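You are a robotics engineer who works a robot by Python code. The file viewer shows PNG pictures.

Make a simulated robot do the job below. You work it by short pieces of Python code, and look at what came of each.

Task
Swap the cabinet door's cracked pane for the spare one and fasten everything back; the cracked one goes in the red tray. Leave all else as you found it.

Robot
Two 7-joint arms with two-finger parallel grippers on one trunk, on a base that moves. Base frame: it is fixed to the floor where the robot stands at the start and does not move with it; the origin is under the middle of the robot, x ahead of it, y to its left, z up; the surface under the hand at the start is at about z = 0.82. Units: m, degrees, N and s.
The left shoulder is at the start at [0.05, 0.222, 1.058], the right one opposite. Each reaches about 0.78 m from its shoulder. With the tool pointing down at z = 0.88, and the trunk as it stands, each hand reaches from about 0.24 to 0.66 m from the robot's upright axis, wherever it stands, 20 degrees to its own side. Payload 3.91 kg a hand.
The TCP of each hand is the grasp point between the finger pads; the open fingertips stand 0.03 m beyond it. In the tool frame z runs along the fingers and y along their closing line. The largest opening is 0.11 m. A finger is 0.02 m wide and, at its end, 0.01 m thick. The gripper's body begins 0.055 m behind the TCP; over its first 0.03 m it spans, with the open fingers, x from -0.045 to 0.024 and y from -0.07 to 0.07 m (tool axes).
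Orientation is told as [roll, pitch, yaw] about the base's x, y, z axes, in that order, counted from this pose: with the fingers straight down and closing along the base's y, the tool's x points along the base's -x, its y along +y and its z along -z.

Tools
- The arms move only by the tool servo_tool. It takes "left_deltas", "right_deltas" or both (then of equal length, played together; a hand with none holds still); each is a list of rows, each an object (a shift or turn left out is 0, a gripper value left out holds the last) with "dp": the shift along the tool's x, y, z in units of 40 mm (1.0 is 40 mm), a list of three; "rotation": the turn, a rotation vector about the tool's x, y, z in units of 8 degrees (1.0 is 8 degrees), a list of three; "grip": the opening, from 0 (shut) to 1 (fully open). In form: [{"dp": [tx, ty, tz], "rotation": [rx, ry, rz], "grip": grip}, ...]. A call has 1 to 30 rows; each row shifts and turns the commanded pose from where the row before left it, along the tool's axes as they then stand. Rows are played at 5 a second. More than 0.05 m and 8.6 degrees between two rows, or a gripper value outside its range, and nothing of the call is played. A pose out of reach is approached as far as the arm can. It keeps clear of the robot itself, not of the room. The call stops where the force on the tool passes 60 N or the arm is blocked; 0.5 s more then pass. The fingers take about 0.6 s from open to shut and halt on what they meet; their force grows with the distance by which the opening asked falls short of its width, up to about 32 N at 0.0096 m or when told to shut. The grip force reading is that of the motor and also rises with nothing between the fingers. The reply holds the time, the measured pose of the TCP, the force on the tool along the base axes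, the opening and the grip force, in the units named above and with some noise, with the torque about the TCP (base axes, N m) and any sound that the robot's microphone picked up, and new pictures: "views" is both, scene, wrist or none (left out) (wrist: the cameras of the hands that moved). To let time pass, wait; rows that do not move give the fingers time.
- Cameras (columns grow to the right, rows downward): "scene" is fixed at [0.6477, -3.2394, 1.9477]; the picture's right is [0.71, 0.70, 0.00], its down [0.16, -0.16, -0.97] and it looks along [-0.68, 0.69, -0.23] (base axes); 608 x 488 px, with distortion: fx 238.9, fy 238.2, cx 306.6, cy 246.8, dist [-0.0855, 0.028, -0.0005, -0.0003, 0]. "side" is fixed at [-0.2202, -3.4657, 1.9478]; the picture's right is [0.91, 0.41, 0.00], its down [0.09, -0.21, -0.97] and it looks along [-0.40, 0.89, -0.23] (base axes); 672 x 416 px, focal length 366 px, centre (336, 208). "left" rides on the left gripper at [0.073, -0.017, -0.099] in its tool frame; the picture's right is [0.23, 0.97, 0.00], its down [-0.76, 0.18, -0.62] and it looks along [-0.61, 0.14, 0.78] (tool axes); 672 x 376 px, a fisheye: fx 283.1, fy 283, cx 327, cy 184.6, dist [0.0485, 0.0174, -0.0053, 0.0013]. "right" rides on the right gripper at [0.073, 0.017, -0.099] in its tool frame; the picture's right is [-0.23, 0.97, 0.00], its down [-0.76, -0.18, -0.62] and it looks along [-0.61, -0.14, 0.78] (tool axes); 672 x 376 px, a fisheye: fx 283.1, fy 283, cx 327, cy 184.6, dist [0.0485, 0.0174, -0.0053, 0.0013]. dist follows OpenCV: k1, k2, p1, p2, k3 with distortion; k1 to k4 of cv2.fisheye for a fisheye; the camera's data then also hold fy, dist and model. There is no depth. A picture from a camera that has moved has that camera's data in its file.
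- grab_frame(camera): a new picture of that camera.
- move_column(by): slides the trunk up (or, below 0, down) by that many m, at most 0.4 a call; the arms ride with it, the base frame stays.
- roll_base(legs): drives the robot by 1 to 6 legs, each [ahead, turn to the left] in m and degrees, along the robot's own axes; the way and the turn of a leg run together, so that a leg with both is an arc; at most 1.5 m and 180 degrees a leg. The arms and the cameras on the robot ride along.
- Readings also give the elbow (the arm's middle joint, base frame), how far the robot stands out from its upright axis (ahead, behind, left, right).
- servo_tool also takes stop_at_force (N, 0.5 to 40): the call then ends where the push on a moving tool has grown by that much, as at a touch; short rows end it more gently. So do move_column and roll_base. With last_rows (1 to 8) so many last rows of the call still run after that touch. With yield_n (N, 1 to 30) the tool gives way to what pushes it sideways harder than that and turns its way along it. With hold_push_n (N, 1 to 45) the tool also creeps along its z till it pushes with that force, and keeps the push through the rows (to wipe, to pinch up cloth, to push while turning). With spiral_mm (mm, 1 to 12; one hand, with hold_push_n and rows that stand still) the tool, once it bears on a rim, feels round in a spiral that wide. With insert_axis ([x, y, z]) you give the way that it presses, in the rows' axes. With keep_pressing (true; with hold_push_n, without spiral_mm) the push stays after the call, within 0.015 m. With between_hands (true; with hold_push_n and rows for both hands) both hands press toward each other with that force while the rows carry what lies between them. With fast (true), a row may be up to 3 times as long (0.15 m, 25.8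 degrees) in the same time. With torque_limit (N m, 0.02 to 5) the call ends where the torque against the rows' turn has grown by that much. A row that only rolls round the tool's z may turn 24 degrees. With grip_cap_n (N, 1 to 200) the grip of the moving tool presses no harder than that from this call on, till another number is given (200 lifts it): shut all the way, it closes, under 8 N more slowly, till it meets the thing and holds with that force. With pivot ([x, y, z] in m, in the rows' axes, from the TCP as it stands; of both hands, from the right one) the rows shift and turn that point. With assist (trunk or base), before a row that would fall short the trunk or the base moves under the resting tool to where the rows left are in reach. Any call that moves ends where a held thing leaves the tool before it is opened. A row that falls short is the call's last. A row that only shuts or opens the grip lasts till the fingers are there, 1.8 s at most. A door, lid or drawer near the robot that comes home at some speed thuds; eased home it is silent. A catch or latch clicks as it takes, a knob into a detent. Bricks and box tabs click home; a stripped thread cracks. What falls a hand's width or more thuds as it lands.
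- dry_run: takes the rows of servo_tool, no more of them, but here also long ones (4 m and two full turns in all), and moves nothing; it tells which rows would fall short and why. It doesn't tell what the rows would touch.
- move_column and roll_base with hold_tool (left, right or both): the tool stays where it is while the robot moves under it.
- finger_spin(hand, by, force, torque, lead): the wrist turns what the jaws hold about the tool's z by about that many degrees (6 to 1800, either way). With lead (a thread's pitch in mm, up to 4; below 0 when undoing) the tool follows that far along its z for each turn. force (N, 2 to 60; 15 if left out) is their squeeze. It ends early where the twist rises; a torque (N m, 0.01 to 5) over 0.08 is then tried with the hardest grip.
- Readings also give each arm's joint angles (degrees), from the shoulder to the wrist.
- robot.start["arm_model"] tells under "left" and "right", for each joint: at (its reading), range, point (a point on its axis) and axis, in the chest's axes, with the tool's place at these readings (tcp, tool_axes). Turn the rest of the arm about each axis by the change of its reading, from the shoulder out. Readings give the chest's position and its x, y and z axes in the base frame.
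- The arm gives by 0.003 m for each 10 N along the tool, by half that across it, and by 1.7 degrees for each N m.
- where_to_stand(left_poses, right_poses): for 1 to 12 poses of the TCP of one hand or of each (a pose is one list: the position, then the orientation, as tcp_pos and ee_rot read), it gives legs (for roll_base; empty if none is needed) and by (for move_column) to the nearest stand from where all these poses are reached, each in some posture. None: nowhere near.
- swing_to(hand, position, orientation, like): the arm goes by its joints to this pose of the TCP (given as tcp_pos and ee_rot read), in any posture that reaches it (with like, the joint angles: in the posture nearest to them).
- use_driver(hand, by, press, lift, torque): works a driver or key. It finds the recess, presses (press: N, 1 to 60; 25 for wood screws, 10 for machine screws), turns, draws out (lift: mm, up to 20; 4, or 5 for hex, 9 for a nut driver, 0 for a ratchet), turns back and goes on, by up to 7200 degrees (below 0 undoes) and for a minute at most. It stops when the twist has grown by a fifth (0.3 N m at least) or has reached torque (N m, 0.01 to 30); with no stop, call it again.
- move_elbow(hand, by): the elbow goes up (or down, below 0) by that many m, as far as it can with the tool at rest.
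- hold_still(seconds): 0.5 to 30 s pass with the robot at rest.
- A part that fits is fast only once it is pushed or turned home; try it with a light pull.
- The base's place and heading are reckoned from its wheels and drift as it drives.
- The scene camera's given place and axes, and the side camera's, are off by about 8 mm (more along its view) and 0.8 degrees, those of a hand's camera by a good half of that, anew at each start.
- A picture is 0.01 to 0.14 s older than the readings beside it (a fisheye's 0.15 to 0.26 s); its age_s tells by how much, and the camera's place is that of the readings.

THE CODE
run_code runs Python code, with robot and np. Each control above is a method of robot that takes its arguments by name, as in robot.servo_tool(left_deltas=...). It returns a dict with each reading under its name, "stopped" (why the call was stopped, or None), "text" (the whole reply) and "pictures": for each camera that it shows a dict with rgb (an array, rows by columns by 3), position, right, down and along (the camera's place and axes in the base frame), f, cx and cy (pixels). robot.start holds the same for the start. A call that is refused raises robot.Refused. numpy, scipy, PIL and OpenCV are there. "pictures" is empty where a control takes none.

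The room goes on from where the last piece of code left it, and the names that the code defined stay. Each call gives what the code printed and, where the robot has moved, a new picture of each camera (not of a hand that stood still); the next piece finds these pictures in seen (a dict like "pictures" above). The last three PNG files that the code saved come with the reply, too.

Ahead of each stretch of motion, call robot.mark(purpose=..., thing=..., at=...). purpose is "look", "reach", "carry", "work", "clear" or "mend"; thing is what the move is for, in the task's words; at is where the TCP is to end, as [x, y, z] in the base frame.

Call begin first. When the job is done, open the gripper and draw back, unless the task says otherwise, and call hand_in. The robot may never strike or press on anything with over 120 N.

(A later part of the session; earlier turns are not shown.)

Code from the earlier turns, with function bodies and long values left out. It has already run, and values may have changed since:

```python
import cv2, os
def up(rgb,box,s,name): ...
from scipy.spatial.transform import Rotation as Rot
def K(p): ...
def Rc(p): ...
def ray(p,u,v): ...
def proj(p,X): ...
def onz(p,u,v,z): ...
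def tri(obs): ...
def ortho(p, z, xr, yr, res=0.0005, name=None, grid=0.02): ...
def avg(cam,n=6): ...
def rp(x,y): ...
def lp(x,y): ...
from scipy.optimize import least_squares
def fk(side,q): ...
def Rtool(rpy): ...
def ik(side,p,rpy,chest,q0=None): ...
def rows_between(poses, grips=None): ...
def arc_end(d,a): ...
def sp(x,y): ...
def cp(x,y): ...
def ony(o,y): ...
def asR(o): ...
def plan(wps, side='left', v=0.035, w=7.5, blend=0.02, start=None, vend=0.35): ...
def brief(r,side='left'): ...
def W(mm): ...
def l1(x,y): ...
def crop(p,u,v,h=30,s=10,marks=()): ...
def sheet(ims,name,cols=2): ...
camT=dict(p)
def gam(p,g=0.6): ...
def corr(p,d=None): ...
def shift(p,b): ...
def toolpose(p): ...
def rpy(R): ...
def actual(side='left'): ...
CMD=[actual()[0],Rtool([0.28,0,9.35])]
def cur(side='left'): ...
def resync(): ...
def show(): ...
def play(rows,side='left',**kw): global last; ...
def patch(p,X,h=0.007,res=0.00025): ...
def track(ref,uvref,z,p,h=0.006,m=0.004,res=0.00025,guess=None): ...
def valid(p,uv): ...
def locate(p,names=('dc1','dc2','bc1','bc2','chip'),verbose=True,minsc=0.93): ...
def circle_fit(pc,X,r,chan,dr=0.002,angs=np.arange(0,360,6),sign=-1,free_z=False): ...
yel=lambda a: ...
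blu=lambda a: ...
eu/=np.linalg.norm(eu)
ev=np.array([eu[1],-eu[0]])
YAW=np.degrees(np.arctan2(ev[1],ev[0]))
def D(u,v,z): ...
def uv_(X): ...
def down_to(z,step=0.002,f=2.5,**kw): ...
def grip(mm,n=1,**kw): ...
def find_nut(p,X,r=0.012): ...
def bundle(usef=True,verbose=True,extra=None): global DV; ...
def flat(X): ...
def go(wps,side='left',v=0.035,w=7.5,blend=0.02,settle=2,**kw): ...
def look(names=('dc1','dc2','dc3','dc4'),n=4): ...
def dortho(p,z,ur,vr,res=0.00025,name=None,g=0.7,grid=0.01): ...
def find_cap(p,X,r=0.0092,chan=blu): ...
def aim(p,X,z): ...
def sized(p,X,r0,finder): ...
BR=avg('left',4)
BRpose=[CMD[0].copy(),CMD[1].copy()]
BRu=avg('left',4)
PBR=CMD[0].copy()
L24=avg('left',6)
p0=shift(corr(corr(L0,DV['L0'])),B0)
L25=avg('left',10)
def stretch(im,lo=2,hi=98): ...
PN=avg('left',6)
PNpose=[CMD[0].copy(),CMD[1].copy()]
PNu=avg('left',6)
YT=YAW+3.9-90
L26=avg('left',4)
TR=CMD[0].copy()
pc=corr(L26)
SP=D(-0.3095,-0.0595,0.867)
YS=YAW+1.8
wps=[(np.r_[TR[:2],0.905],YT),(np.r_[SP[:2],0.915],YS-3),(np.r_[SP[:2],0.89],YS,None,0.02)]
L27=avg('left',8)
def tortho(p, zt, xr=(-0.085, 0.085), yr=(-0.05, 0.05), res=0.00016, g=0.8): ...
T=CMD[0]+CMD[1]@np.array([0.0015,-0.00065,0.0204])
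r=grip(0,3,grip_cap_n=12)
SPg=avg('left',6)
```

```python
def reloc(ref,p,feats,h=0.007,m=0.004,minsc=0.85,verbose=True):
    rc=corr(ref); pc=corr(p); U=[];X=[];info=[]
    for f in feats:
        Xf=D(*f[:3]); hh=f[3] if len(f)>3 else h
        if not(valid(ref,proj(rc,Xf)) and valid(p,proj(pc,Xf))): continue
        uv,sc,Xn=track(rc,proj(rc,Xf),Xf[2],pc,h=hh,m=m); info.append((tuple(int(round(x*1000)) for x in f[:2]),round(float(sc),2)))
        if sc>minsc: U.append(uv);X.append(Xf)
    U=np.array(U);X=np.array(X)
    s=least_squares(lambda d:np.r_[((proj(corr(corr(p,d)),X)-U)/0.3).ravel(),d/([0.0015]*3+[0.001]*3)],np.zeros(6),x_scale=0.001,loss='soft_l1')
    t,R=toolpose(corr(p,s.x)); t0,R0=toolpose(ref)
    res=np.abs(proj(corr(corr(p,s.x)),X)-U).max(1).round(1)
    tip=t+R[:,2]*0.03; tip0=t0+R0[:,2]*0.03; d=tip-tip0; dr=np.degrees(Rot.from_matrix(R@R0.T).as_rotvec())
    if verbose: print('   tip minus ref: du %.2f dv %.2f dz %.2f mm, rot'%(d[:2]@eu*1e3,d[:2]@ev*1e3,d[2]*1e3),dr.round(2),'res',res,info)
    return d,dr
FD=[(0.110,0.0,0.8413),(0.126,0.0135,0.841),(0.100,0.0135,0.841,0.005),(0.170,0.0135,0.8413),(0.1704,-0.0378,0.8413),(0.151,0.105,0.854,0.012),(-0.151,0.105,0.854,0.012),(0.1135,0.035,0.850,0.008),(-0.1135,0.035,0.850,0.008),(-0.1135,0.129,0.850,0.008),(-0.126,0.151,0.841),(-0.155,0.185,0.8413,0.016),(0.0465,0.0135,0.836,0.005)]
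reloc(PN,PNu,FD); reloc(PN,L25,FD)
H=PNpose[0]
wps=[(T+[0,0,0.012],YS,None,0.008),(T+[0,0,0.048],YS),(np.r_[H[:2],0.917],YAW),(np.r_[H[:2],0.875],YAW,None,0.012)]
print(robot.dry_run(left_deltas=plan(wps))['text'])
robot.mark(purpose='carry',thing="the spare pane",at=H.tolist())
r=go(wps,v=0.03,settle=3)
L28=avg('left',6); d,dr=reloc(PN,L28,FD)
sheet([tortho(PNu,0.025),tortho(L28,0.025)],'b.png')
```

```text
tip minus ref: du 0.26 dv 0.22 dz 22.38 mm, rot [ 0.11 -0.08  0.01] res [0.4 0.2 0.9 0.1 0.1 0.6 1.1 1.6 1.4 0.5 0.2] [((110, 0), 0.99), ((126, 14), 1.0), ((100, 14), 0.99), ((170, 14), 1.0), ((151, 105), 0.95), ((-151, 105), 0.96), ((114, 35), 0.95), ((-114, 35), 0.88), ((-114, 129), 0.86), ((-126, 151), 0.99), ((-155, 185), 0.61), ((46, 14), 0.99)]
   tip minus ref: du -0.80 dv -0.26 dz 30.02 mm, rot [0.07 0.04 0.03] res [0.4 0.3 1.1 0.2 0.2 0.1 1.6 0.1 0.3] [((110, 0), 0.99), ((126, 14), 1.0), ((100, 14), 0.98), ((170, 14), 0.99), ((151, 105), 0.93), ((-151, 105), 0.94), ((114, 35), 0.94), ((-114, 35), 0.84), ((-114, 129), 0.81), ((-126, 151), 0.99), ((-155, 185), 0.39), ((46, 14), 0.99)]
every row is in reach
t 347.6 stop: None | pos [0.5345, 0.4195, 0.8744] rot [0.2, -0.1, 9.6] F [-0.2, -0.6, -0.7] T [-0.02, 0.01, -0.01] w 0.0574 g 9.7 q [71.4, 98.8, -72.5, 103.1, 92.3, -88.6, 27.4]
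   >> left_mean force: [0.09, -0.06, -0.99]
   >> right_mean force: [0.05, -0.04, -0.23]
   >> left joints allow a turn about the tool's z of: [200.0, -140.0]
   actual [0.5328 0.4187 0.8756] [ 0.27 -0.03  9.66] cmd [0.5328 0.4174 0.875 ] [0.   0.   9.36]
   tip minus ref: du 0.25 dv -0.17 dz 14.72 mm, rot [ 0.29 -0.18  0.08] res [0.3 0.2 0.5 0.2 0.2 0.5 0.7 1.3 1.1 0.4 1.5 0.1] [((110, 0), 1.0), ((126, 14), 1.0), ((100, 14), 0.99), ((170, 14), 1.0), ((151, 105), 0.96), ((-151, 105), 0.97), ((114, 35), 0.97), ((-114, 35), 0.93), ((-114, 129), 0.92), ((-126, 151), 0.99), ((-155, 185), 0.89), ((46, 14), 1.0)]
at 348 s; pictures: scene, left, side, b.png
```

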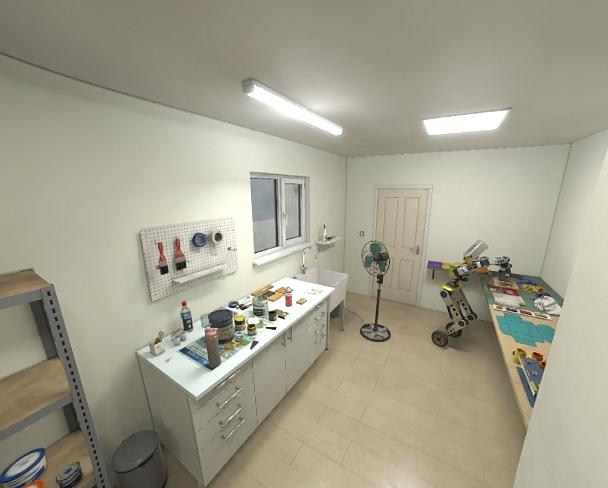

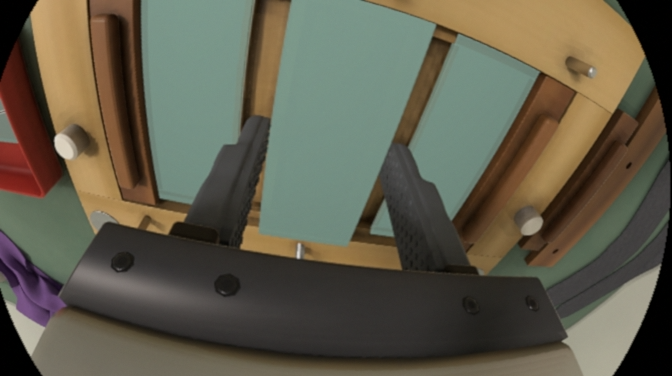

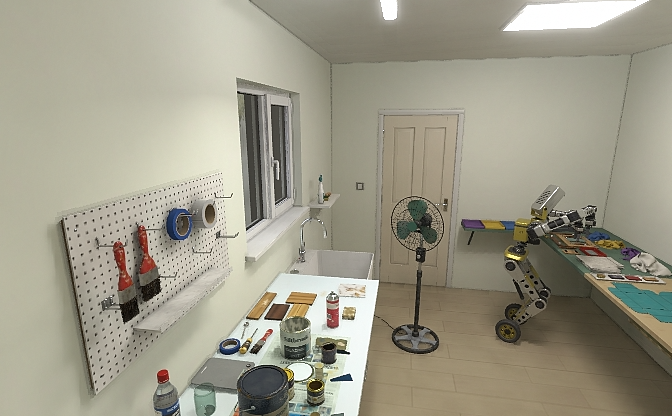

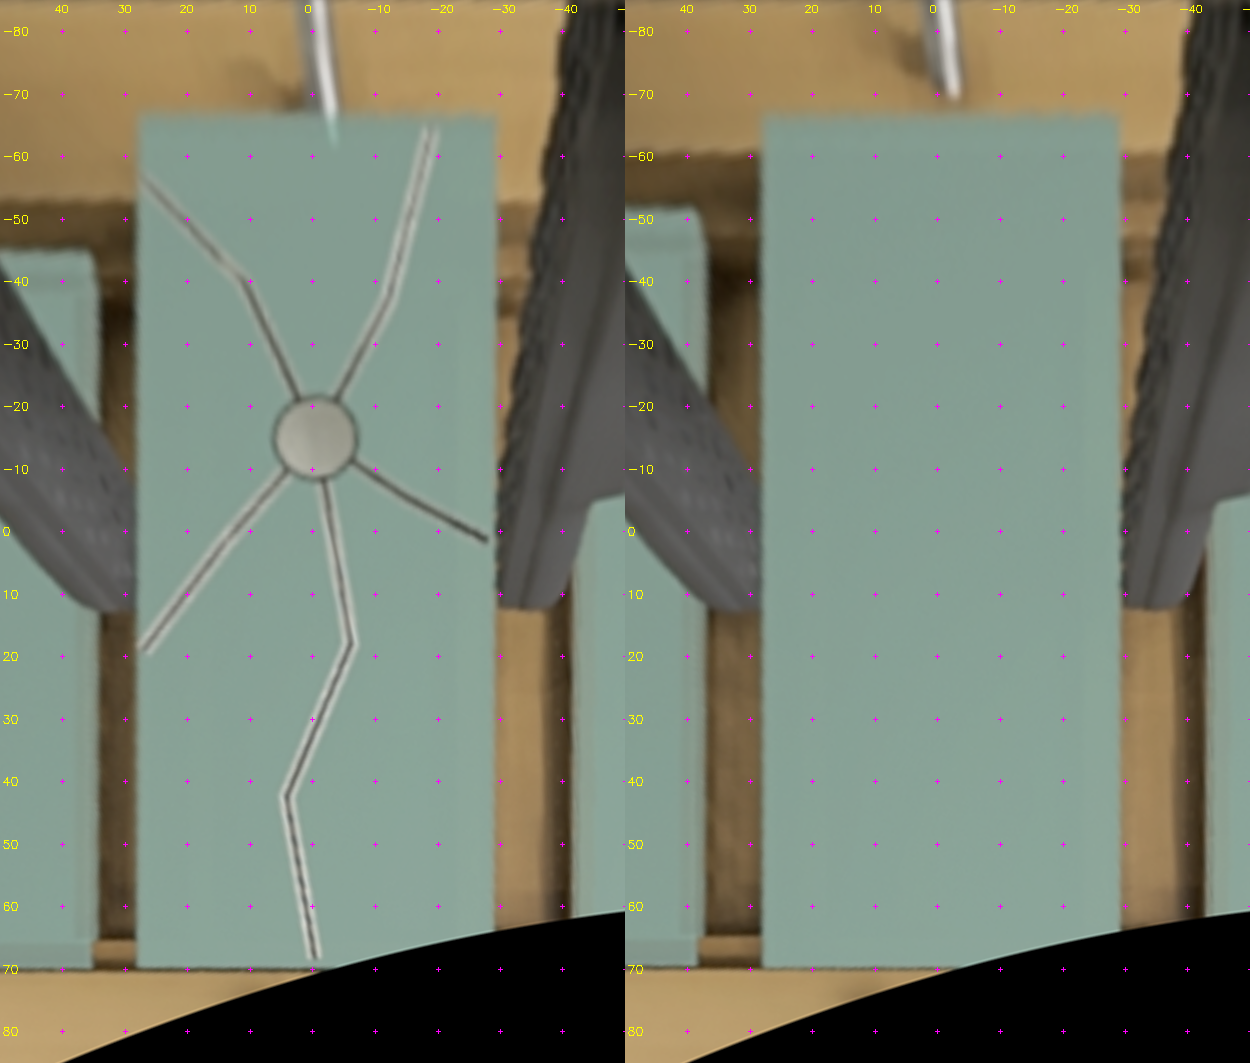

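```python
p,R=cur(); tgt=p+np.r_[0.0004*ev-0.0002*eu,-0.018]; n=12
rows=[{'dp':(R.T@(np.r_[(tgt-p)[:2]*(1 if i==0 else 0),-0.0015])/0.04).tolist()} for i in range(n)]
r=play(rows,stop_at_force=2.5); CMD[0]=np.r_[tgt[:2],0.5*(CMD[0][2]+r['left_tcp_pos'][2])]; CMD[1]=R
L29=avg('left',6); d,dr=reloc(PN,L29,FD)
sheet([tortho(PN,0.025),tortho(L29,0.025)],'b.png')
```

```text
t 350.4 stop: stopped in row 11 (left hand): the force on the tool changed by as much as was asked; the commanded pose now lies on the row's line, as far along as the tool got | pos [0.5348, 0.4185, 0.8599] rot [0.1, 0.0, 9.5] F [0.9, 1.3, 1.0] T [-0.05, 0.09, 0.0] w 0.0574 g 9.1 q [70.1, 98.5, -73.7, 102.8, 91.9, -86.1, 27.4]
   >> left joints allow a turn about the tool's z of: [200.0, -140.0]
   >> stopped in row 11 (left hand): the force on the tool changed by as much as was asked; the commanded pose now lies on the row's line, as far along as the tool got
   actual [0.5329 0.4174 0.8613] [ 0.12 -0.01  9.51] cmd [0.5329 0.4174 0.8613] [ 0.12 -0.01  9.51]
   tip minus ref: du -0.08 dv 0.65 dz 1.98 mm, rot [ 0.22 -0.12  0.  ] res [0.1 0.1 0.1 0.1 0.1 0.2 0.1 0.1 0.2 0.1 0.4 0.1] [((110, 0), 1.0), ((126, 14), 0.99), ((100, 14), 0.99), ((170, 14), 1.0), ((151, 105), 0.99), ((-151, 105), 1.0), ((114, 35), 1.0), ((-114, 35), 0.99), ((-114, 129), 0.99), ((-126, 151), 0.99), ((-155, 185), 1.0), ((46, 14), 0.99)]
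at 350 s; pictures: scene, left, side, b.png
```

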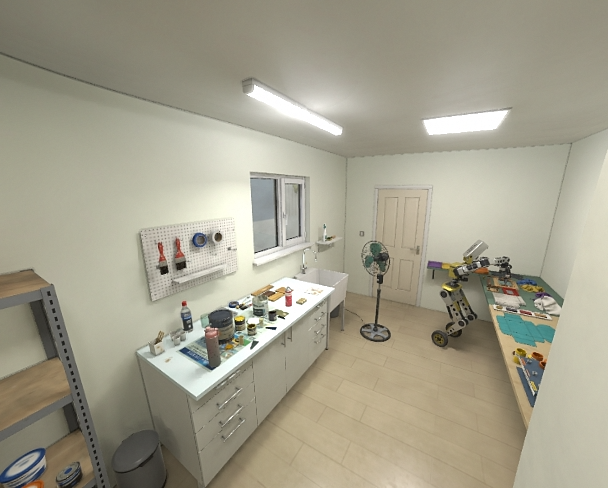

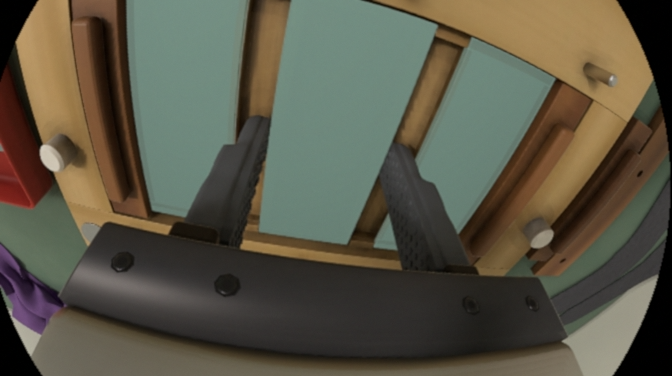

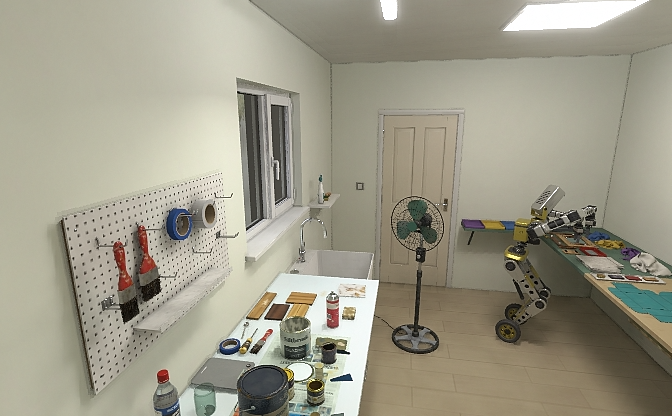

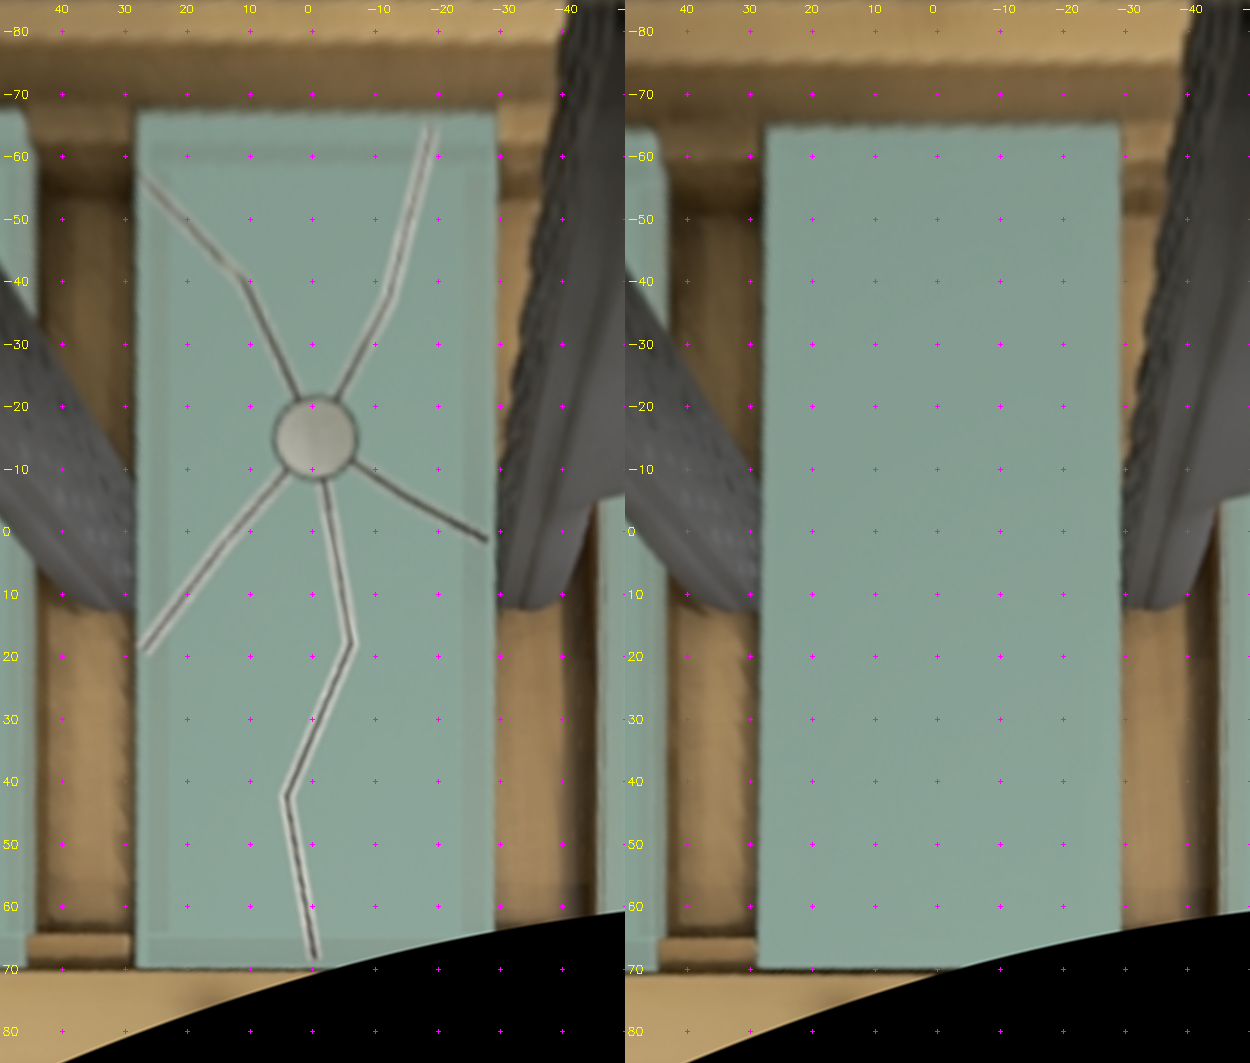

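```python
robot.mark(purpose='mend',thing="seat the spare pane",at=H.tolist())
p,R=cur()
rows=[{'dp':(R.T@np.r_[0.0007*eu,0]/0.04).tolist()},{}]+[{'dp':(R.T@np.array([0,0,-0.0008])/0.04).tolist()} for i in range(4)]
r=play(rows,stop_at_force=4)
if r['stopped']: CMD[0]=np.r_[p[:2]+0.0007*eu,0.5*(CMD[0][2]+r['left_tcp_pos'][2])]; CMD[1]=R
L30=avg('left',6); d,dr=reloc(PN,L30,FD)
sheet([tortho(PN,0.025),tortho(L30,0.025)],'b.png')
```

```text
t 351.8 stop: None | pos [0.535, 0.4191, 0.8596] rot [0.2, -0.3, 9.6] F [0.1, -0.5, 1.0] T [0.05, -0.12, -0.02] w 0.0581 g 10.1 q [69.9, 98.7, -74.0, 103.1, 91.7, -85.3, 27.4]
   >> left joints allow a turn about the tool's z of: [200.0, -140.0]
   actual [0.5333 0.4185 0.8597] [ 0.22 -0.3   9.57] cmd [0.5331 0.4179 0.8574] [0.   0.   9.36]
   tip minus ref: du 0.75 dv 0.23 dz 1.12 mm, rot [ 0.36 -0.4   0.05] res [0.  0.  0.1 0.1 0.1 0.1 0.1 0.1 0.  0.  0.9 0. ] [((110, 0), 1.0), ((126, 14), 0.99), ((100, 14), 1.0), ((170, 14), 1.0), ((151, 105), 0.99), ((-151, 105), 1.0), ((114, 35), 0.99), ((-114, 35), 1.0), ((-114, 129), 0.99), ((-126, 151), 0.99), ((-155, 185), 1.0), ((46, 14), 1.0)]
at 352 s; pictures: scene, side, b.png
```

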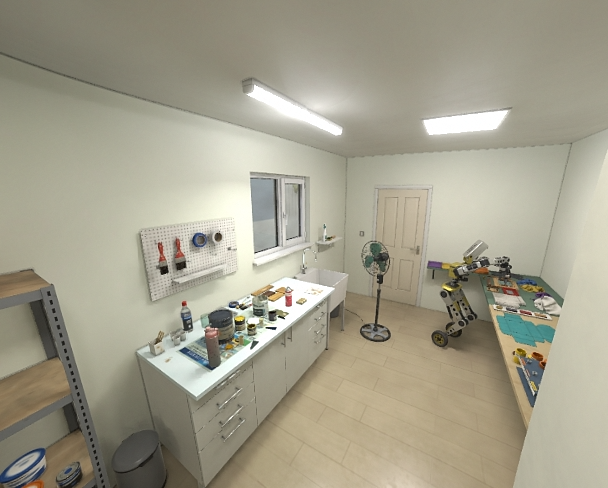

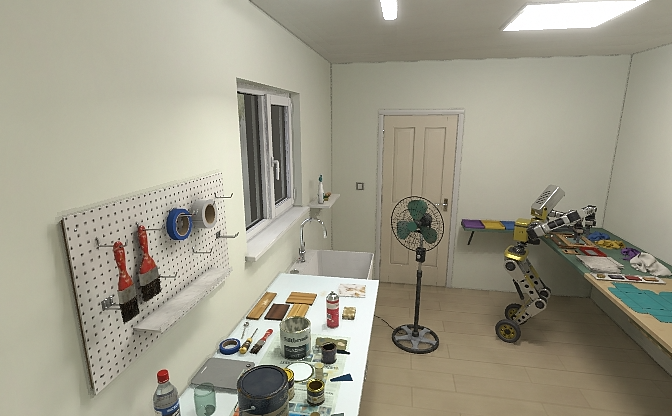

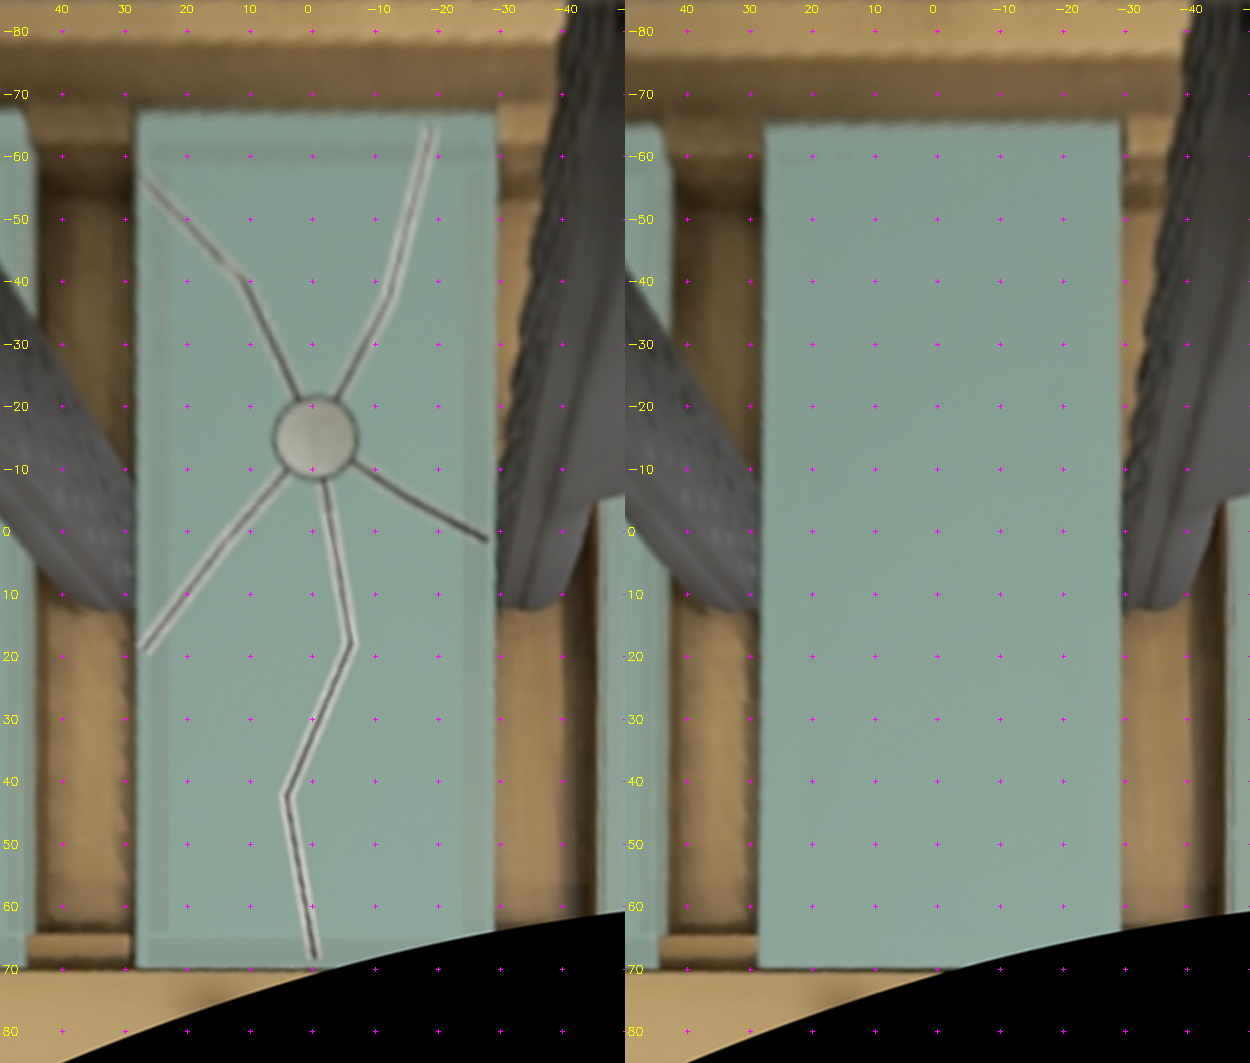

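```python
r=robot.hold_still(seconds=0.5); last=r; brief(r)
L30=avg('left',8); d,dr=reloc(PN,L30,FD)
sheet([tortho(PN,0.025),tortho(L30,0.025)],'b.png')
sheet([crop(gam(PN),440,32,30,10),crop(gam(L30),440,32,30,10),crop(gam(PN),345,235,30,10),crop(gam(L30),345,235,30,10)],'a.png')
```

```text
t 352.3 stop: None | pos [0.535, 0.4191, 0.8596] rot [0.2, -0.3, 9.6] F [-0.8, -0.6, 2.5] T [0.04, -0.07, -0.02] w 0.0575 g 9.6 q [69.9, 98.7, -74.0, 103.0, 91.7, -85.4, 27.4]
   >> left_mean force: [-0.21, 0.06, 1.88]
   >> right_mean force: [0.13, 0.26, 0.26]
   tip minus ref: du 0.76 dv 0.24 dz -0.09 mm, rot [ 0.33 -0.36  0.04] res [0.1 0.2 0.2 0.1 0.1 0.1 0.1 0.1 0.  0.  0.8 0.2] [((110, 0), 1.0), ((126, 14), 1.0), ((100, 14), 1.0), ((170, 14), 1.0), ((151, 105), 1.0), ((-151, 105), 1.0), ((114, 35), 0.99), ((-114, 35), 1.0), ((-114, 129), 1.0), ((-126, 151), 1.0), ((-155, 185), 1.0), ((46, 14), 1.0)]
at 352 s; pictures: scene, side, b.png, a.png
```

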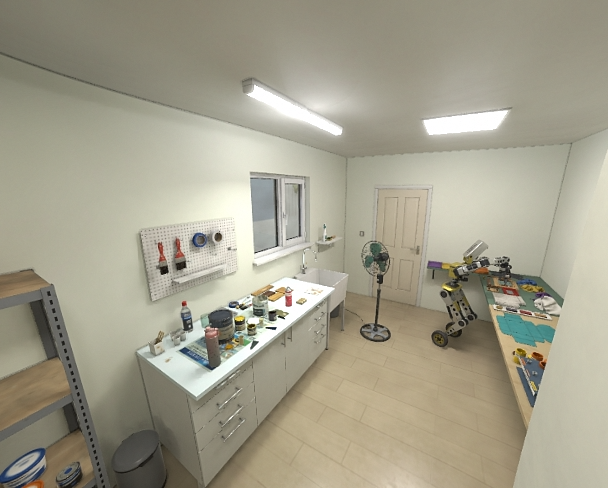

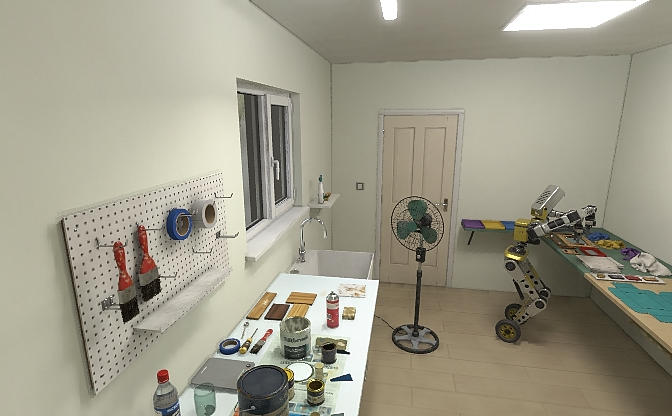

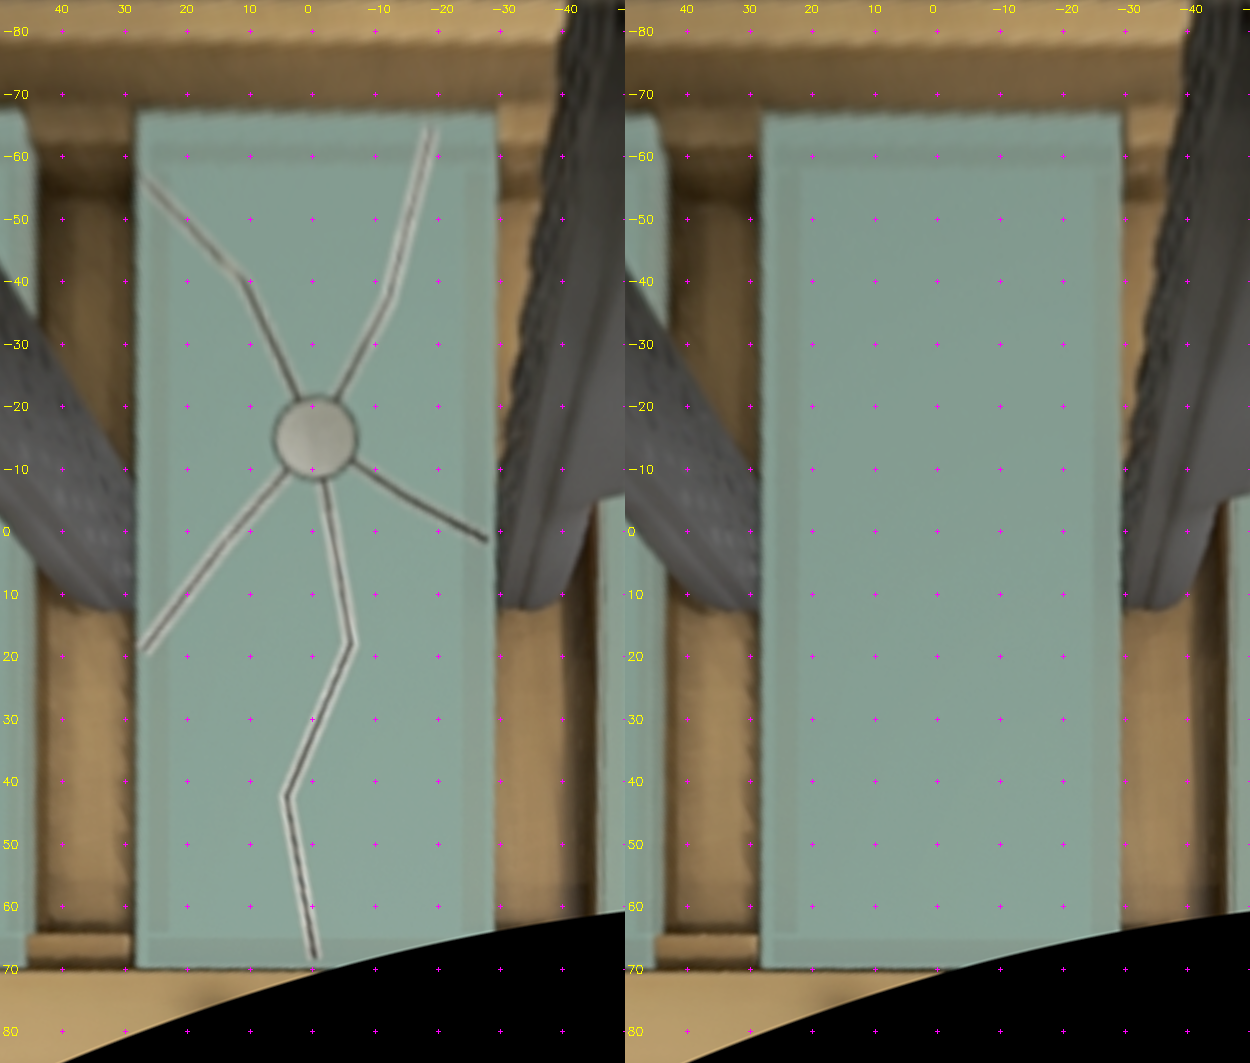

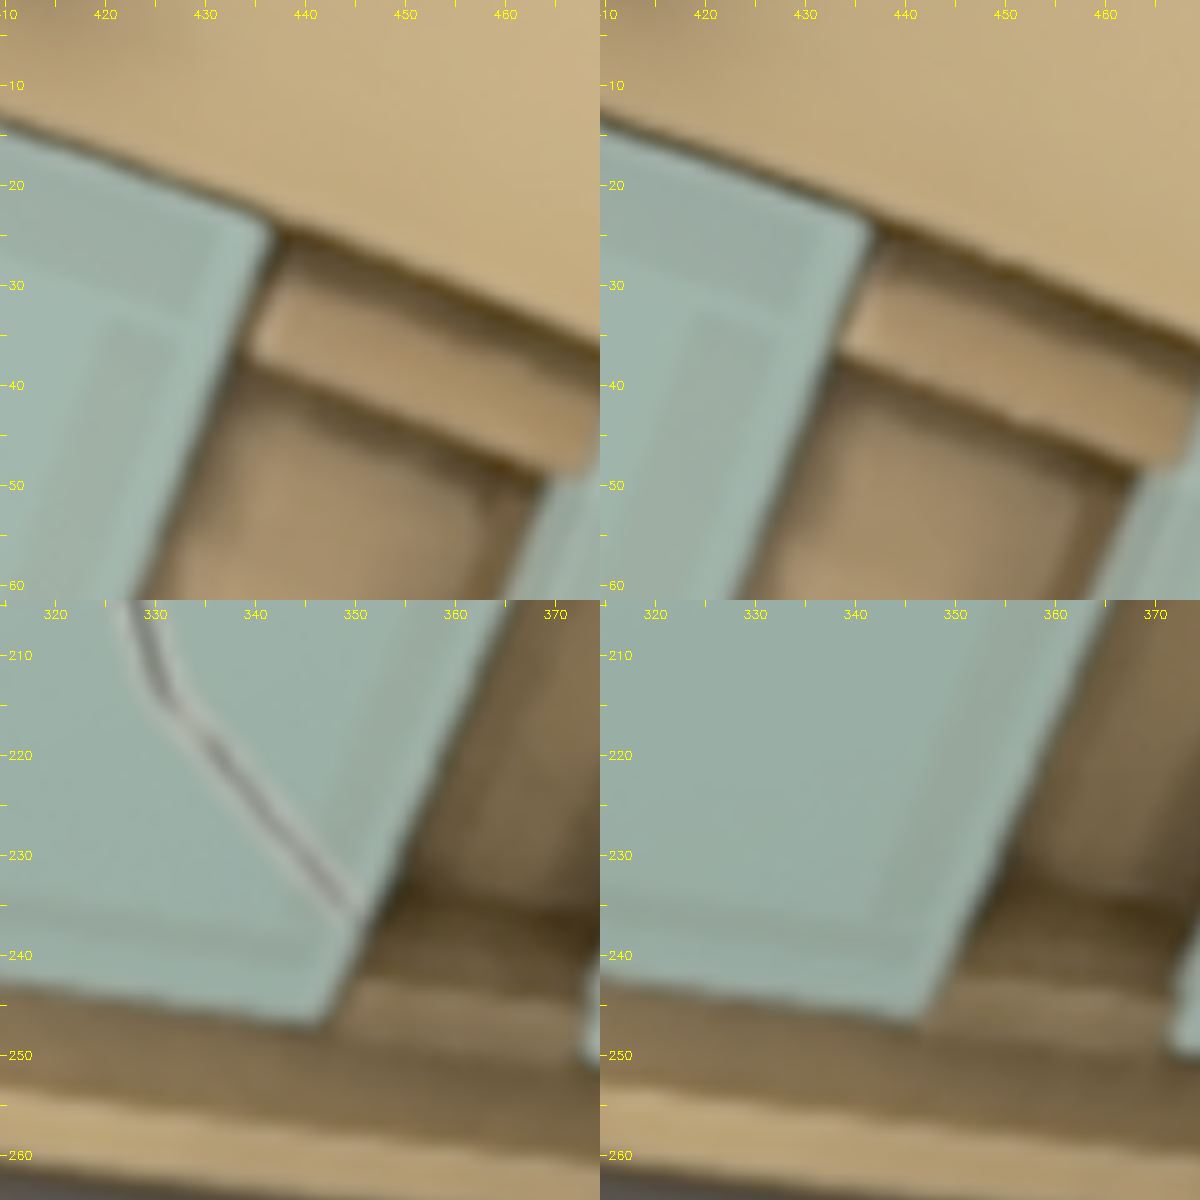

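```python
CMD[0][2]=0.8585
robot.mark(purpose='clear',thing="the spare pane",at=CMD[0].tolist())
r=grip(65,2)
here=CMD[0].copy()
robot.mark(purpose='reach',thing="the right glazing bead",at=PBR.tolist())
wps=[(here+[0,0,0.012],YAW,None,0.01),(here+[0,0,0.055],YAW,W(60)),(np.r_[PBR[:2],0.917],YAW,W(26)),(np.r_[PBR[:2],0.886],YAW,None,0.02)]
print(robot.dry_run(left_deltas=plan(wps))['text'])
r=go(wps,grip_cap_n=200)
L31=avg('left',6)
zf=0.032
sheet([tortho(BRu,zf,yr=(-0.03,0.03)),tortho(L24,zf,yr=(-0.03,0.03)),tortho(L31,zf+0.886-PBR[2],yr=(-0.03,0.03))],'b.png',3)
```

```text
t 353.2 stop: None | pos [0.5345, 0.4189, 0.8579] rot [0.0, 0.0, 9.6] F [0.1, 0.3, 0.5] T [0.01, -0.02, -0.03] w 0.0645 g 0.1 q [69.8, 98.6, -74.1, 102.8, 91.9, -85.4, 27.3]
   >> left_mean force: [-0.12, 0.18, 1.27]
   >> right_mean force: [-0.14, 0.24, -0.01]
   >> left joints allow a turn about the tool's z of: [200.0, -140.0]
   actual [0.5332 0.4178 0.8589] [0.09 0.02 9.53] cmd [0.5331 0.4179 0.8585] [0.   0.   9.36]
every row is in reach
t 356.3 stop: None | pos [0.4338, 0.1928, 0.8846] rot [0.1, -0.1, 9.7] F [0.3, -0.3, 0.7] T [0.0, 0.03, 0.01] w 0.0256 g 0.0 q [68.8, 81.1, -62.6, 142.9, 93.0, -96.6, 84.0]
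   >> left_mean force: [0.02, -0.24, -0.15]
   >> right_mean force: [0.0, -0.25, 0.07]
   >> left joints allow a turn about the tool's z of: [250.0, -80.0]
   actual [0.4318 0.1928 0.8862] [ 0.23 -0.08  9.66] cmd [0.4308 0.1925 0.886 ] [0.   0.   9.36]
at 356 s; pictures: scene, left, side, b.png
```

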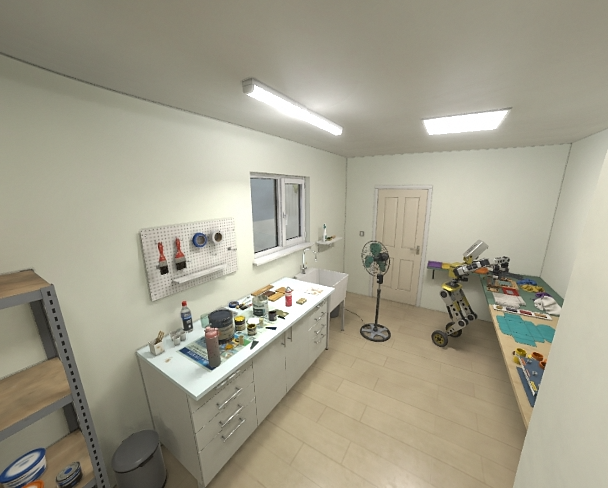

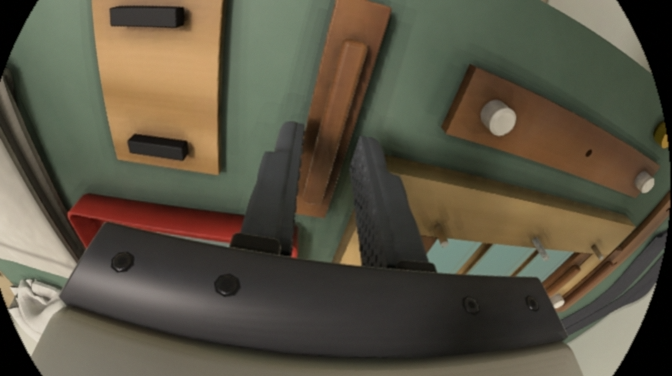

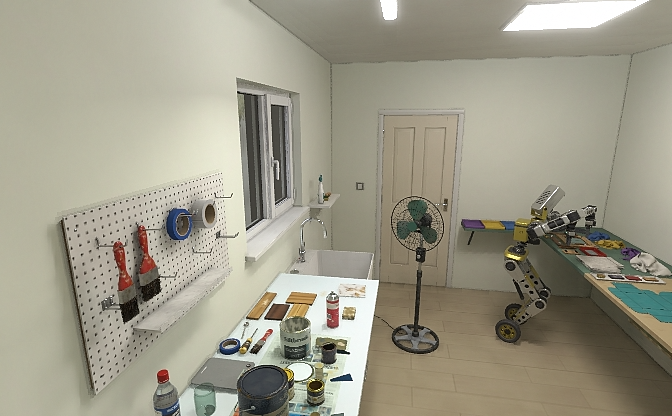

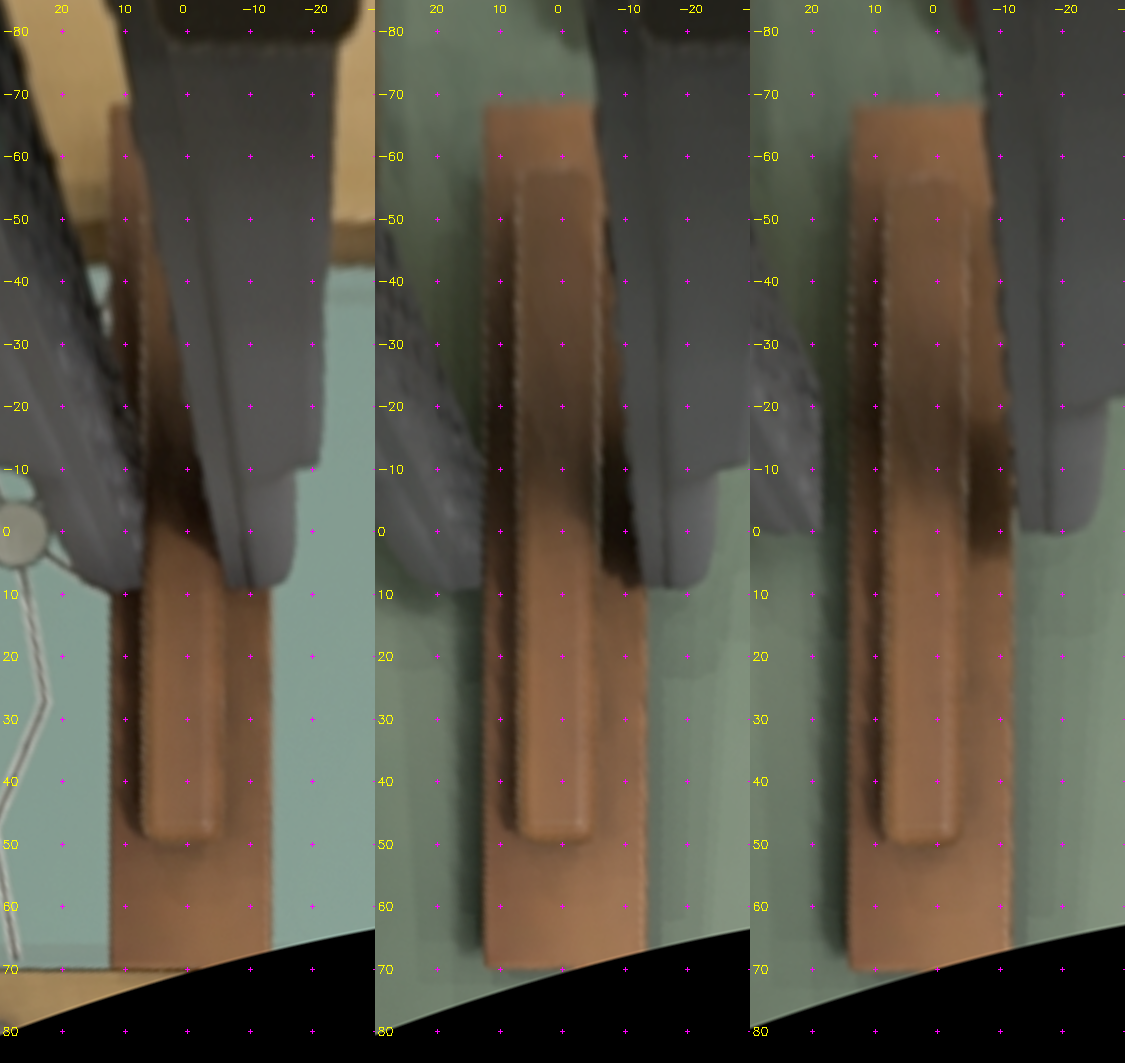

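```python
T=CMD[0]+CMD[1]@np.array([0.0003,0.0015,0.886-PBR[2]-0.0003])
r=go([(T,YAW,W(22),0.008)],settle=0)
r=grip(0,1)
H=BRpose[0]
robot.mark(purpose='carry',thing="the right glazing bead",at=H.tolist())
r=go([(T+[0,0,0.012],YAW,None,0.012),(T+[0,0,0.06],YAW),(np.r_[H[:2],0.928],YAW),(np.r_[H[:2],0.8935],YAW,None,0.015)],settle=3)
L32=avg('left',6)
FB=FD+[(0.0,0.0,0.8413,0.005),(0.110,0.1635,0.8413),(-0.110,0.1635,0.8413),(0.155,0.185,0.8413,0.016)]
d,dr=reloc(BR,L32,FB); reloc(BRu,L32,FB)
sheet([tortho(BRu,zf,yr=(-0.05,0.05)),tortho(L32,zf,yr=(-0.05,0.05))],'b.png',2)
```

```text
t 357.4 stop: None | pos [0.4326, 0.1947, 0.8673] rot [0.1, -0.1, 9.7] F [0.5, -0.7, -0.2] T [-0.01, 0.0, -0.04] w 0.0226 g 0.0 q [66.0, 81.8, -64.5, 143.1, 89.2, -93.9, 83.4]
   >> left joints allow a turn about the tool's z of: [250.0, -90.0]
   actual [0.4314 0.1936 0.869 ] [ 0.23 -0.11  9.58] cmd [0.4303 0.1939 0.8686] [0.   0.   9.36]
t 357.9 stop: None | pos [0.4325, 0.1948, 0.8671] rot [0.1, -0.1, 9.7] F [-0.5, -0.8, 0.0] T [-0.02, -0.01, -0.01] w 0.011 g 31.7 q [66.0, 81.8, -64.6, 143.1, 89.2, -93.8, 83.4]
   >> left_mean force: [0.16, 0.03, 0.38]
   >> right_mean force: [0.16, 0.05, 0.19]
   >> left joints allow a turn about the tool's z of: [250.0, -90.0]
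   actual [0.4313 0.1936 0.8689] [ 0.25 -0.12  9.58] cmd [0.4303 0.1939 0.8686] [0.   0.   9.36]
t 361.0 stop: None | pos [0.5414, 0.3817, 0.8929] rot [0.1, -0.1, 9.7] F [-0.4, -0.5, -0.6] T [-0.03, 0.01, -0.02] w 0.0109 g 31.5 q [68.6, 95.1, -65.0, 106.3, 92.6, -93.0, 34.6]
   >> left_mean force: [-0.08, 0.02, -0.73]
   >> right_mean force: [0.07, -0.02, -0.47]
   >> left joints allow a turn about the tool's z of: [200.0, -130.0]
   actual [0.5397 0.3816 0.8945] [ 0.27 -0.03  9.56] cmd [0.5391 0.3803 0.8935] [0.   0.   9.36]
   tip minus ref: du 1.13 dv 1.16 dz 22.07 mm, rot [-0.02 -0.14  0.22] res [0.1 0.3 0.4 0.4 0.4 0.7 1.3 2.9 0.  0.2 0.5 0.2] [((110, 0), 0.99), ((126, 14), 0.99), ((100, 14), 1.0), ((170, 14), 1.0), ((151, 105), 0.93), ((-151, 105), 0.97), ((114, 35), 0.93), ((-114, 35), 0.85), ((-114, 129), 0.96), ((-126, 151), 0.99), ((-155, 185), 0.21), ((46, 14), 0.99), ((-110, 164), 0.99)]
   tip minus ref: du 1.51 dv 1.12 dz 0.20 mm, rot [ 0.01 -0.14  0.24] res [0.  0.  0.1 0.1 0.1 0.2 0.1 0.9 0.1 0.  0.  0.1 0.3 0.1] [((110, 0), 1.0), ((126, 14), 0.99), ((100, 14), 1.0), ((170, 14), 1.0), ((151, 105), 0.99), ((-151, 105), 1.0), ((114, 35), 1.0), ((-114, 35), 0.96), ((-114, 129), 0.99), ((-126, 151), 0.99), ((-155, 185), 0.98), ((46, 14), 0.99), ((110, 164), 0.99), ((-110, 164), 0.99)]
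at 361 s; pictures: scene, left, side, b.png
```

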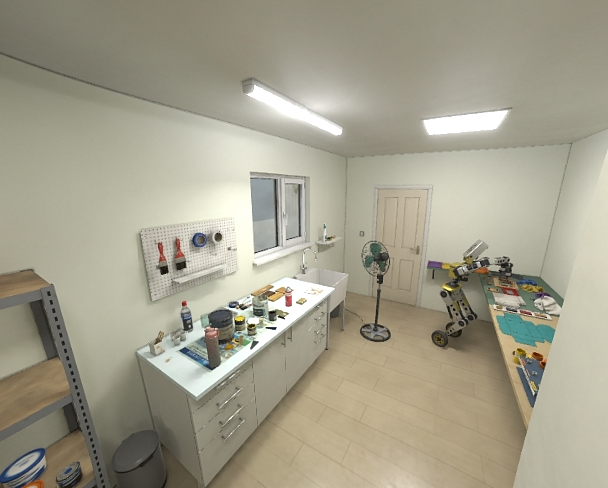

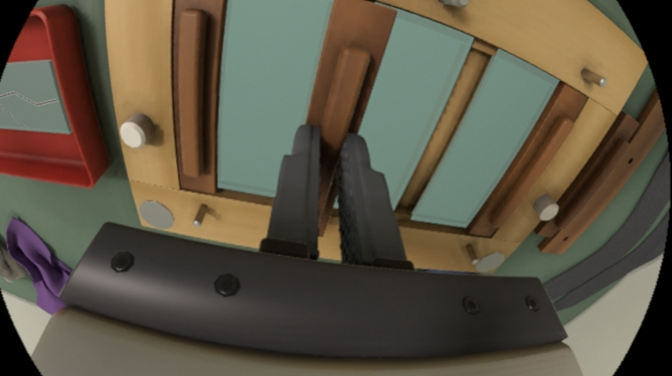

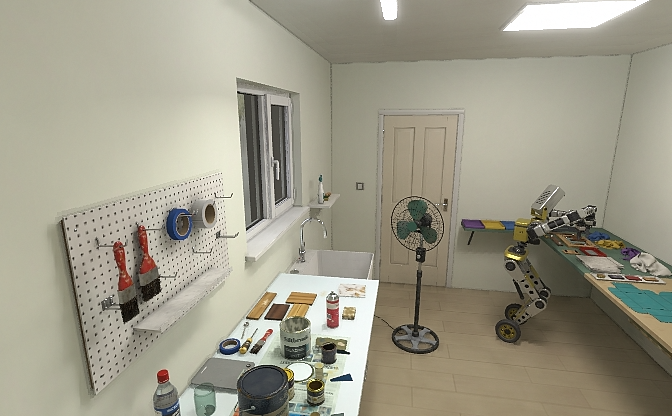

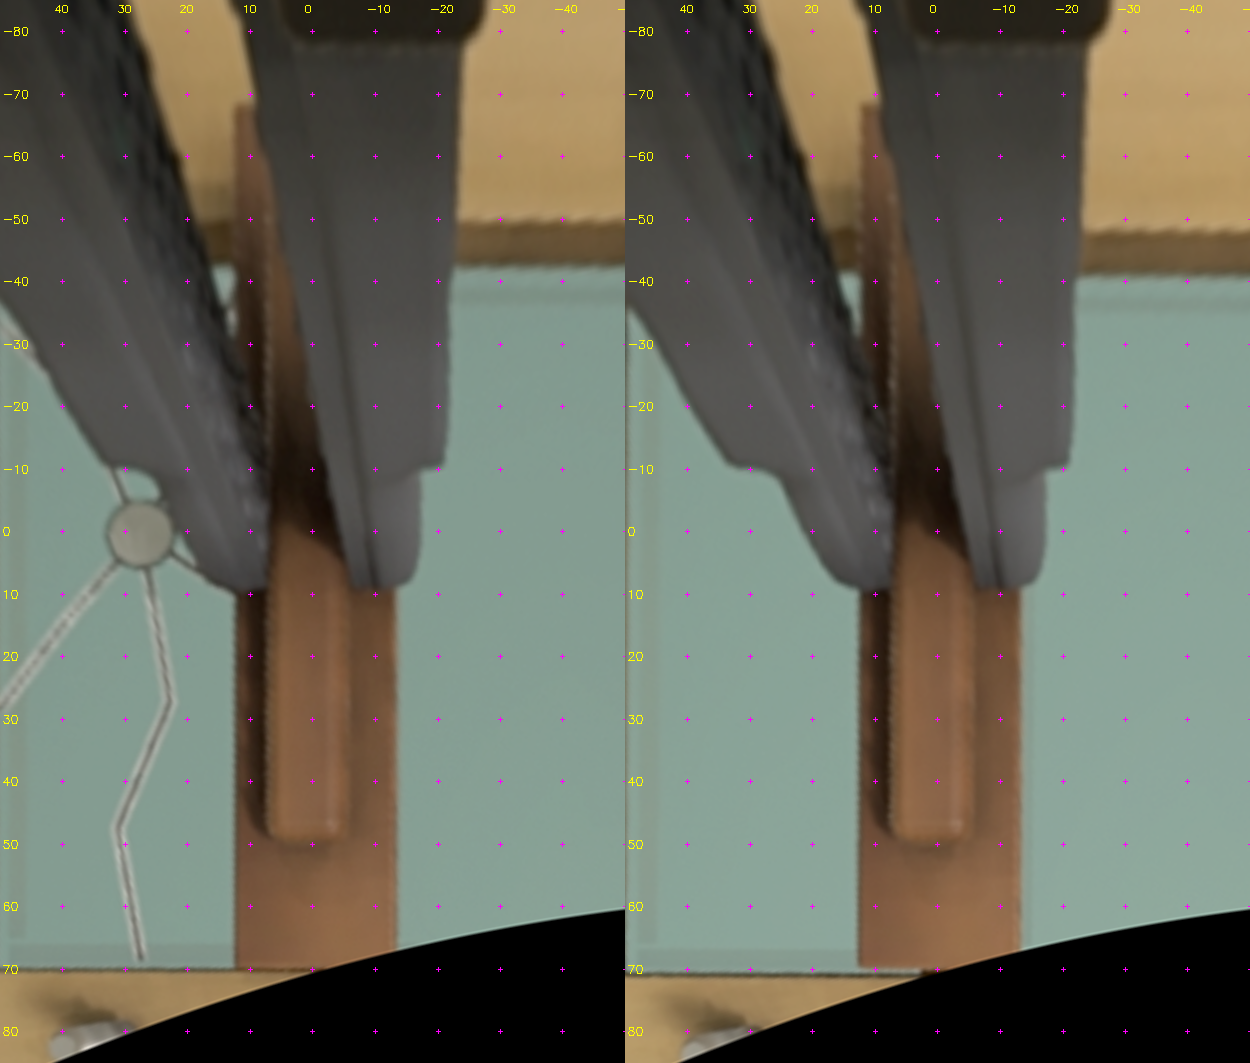

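```python
def correct(d,dr,dz,bias=(0,0),gain=1.0,v=0.004,settle=3,tilt=False):
    p,R=cur(); tgt=p+np.r_[gain*(-d[:2]+bias[0]*eu+bias[1]*ev),dz]
    Rn=Rot.from_rotvec(-np.radians(dr*([1,1,1] if tilt else np.array([0,0,1])))*gain).as_matrix()@R
    return go([(tgt,Rn,None,v)],settle=settle)
r=correct(d,dr,-0.009,bias=(0.0002,0.0001))
L33=avg('left',6); d,dr=reloc(BR,L33,FB)
```

```text
t 362.5 stop: None | pos [0.5403, 0.38, 0.8831] rot [0.2, 0.0, 9.2] F [0.7, -0.5, -0.2] T [-0.03, -0.01, 0.0] w 0.0109 g 32.2 q [67.5, 95.4, -66.0, 107.0, 92.2, -91.0, 34.4]
   >> left_mean force: [0.36, -0.26, -0.23]
   >> right_mean force: [-0.03, 0.13, -0.05]
   >> left joints allow a turn about the tool's z of: [200.0, -130.0]
   actual [0.5393 0.3797 0.8847] [ 0.24 -0.09  9.13] cmd [0.5382 0.3792 0.8845] [0.   0.   9.14]
   tip minus ref: du -0.43 dv -0.65 dz 12.07 mm, rot [ 0.03 -0.09 -0.27] res [0.2 0.2 0.1 0.3 0.3 0.3 0.5 0.3 0.2 0.2 0.1 0.2] [((110, 0), 1.0), ((126, 14), 1.0), ((100, 14), 1.0), ((170, 14), 1.0), ((151, 105), 0.97), ((-151, 105), 0.99), ((114, 35), 0.98), ((-114, 35), 0.99), ((-114, 129), 0.97), ((-126, 151), 0.99), ((-155, 185), 0.41), ((46, 14), 0.99), ((-110, 164), 0.99)]
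at 363 s; pictures: scene, left, side
```

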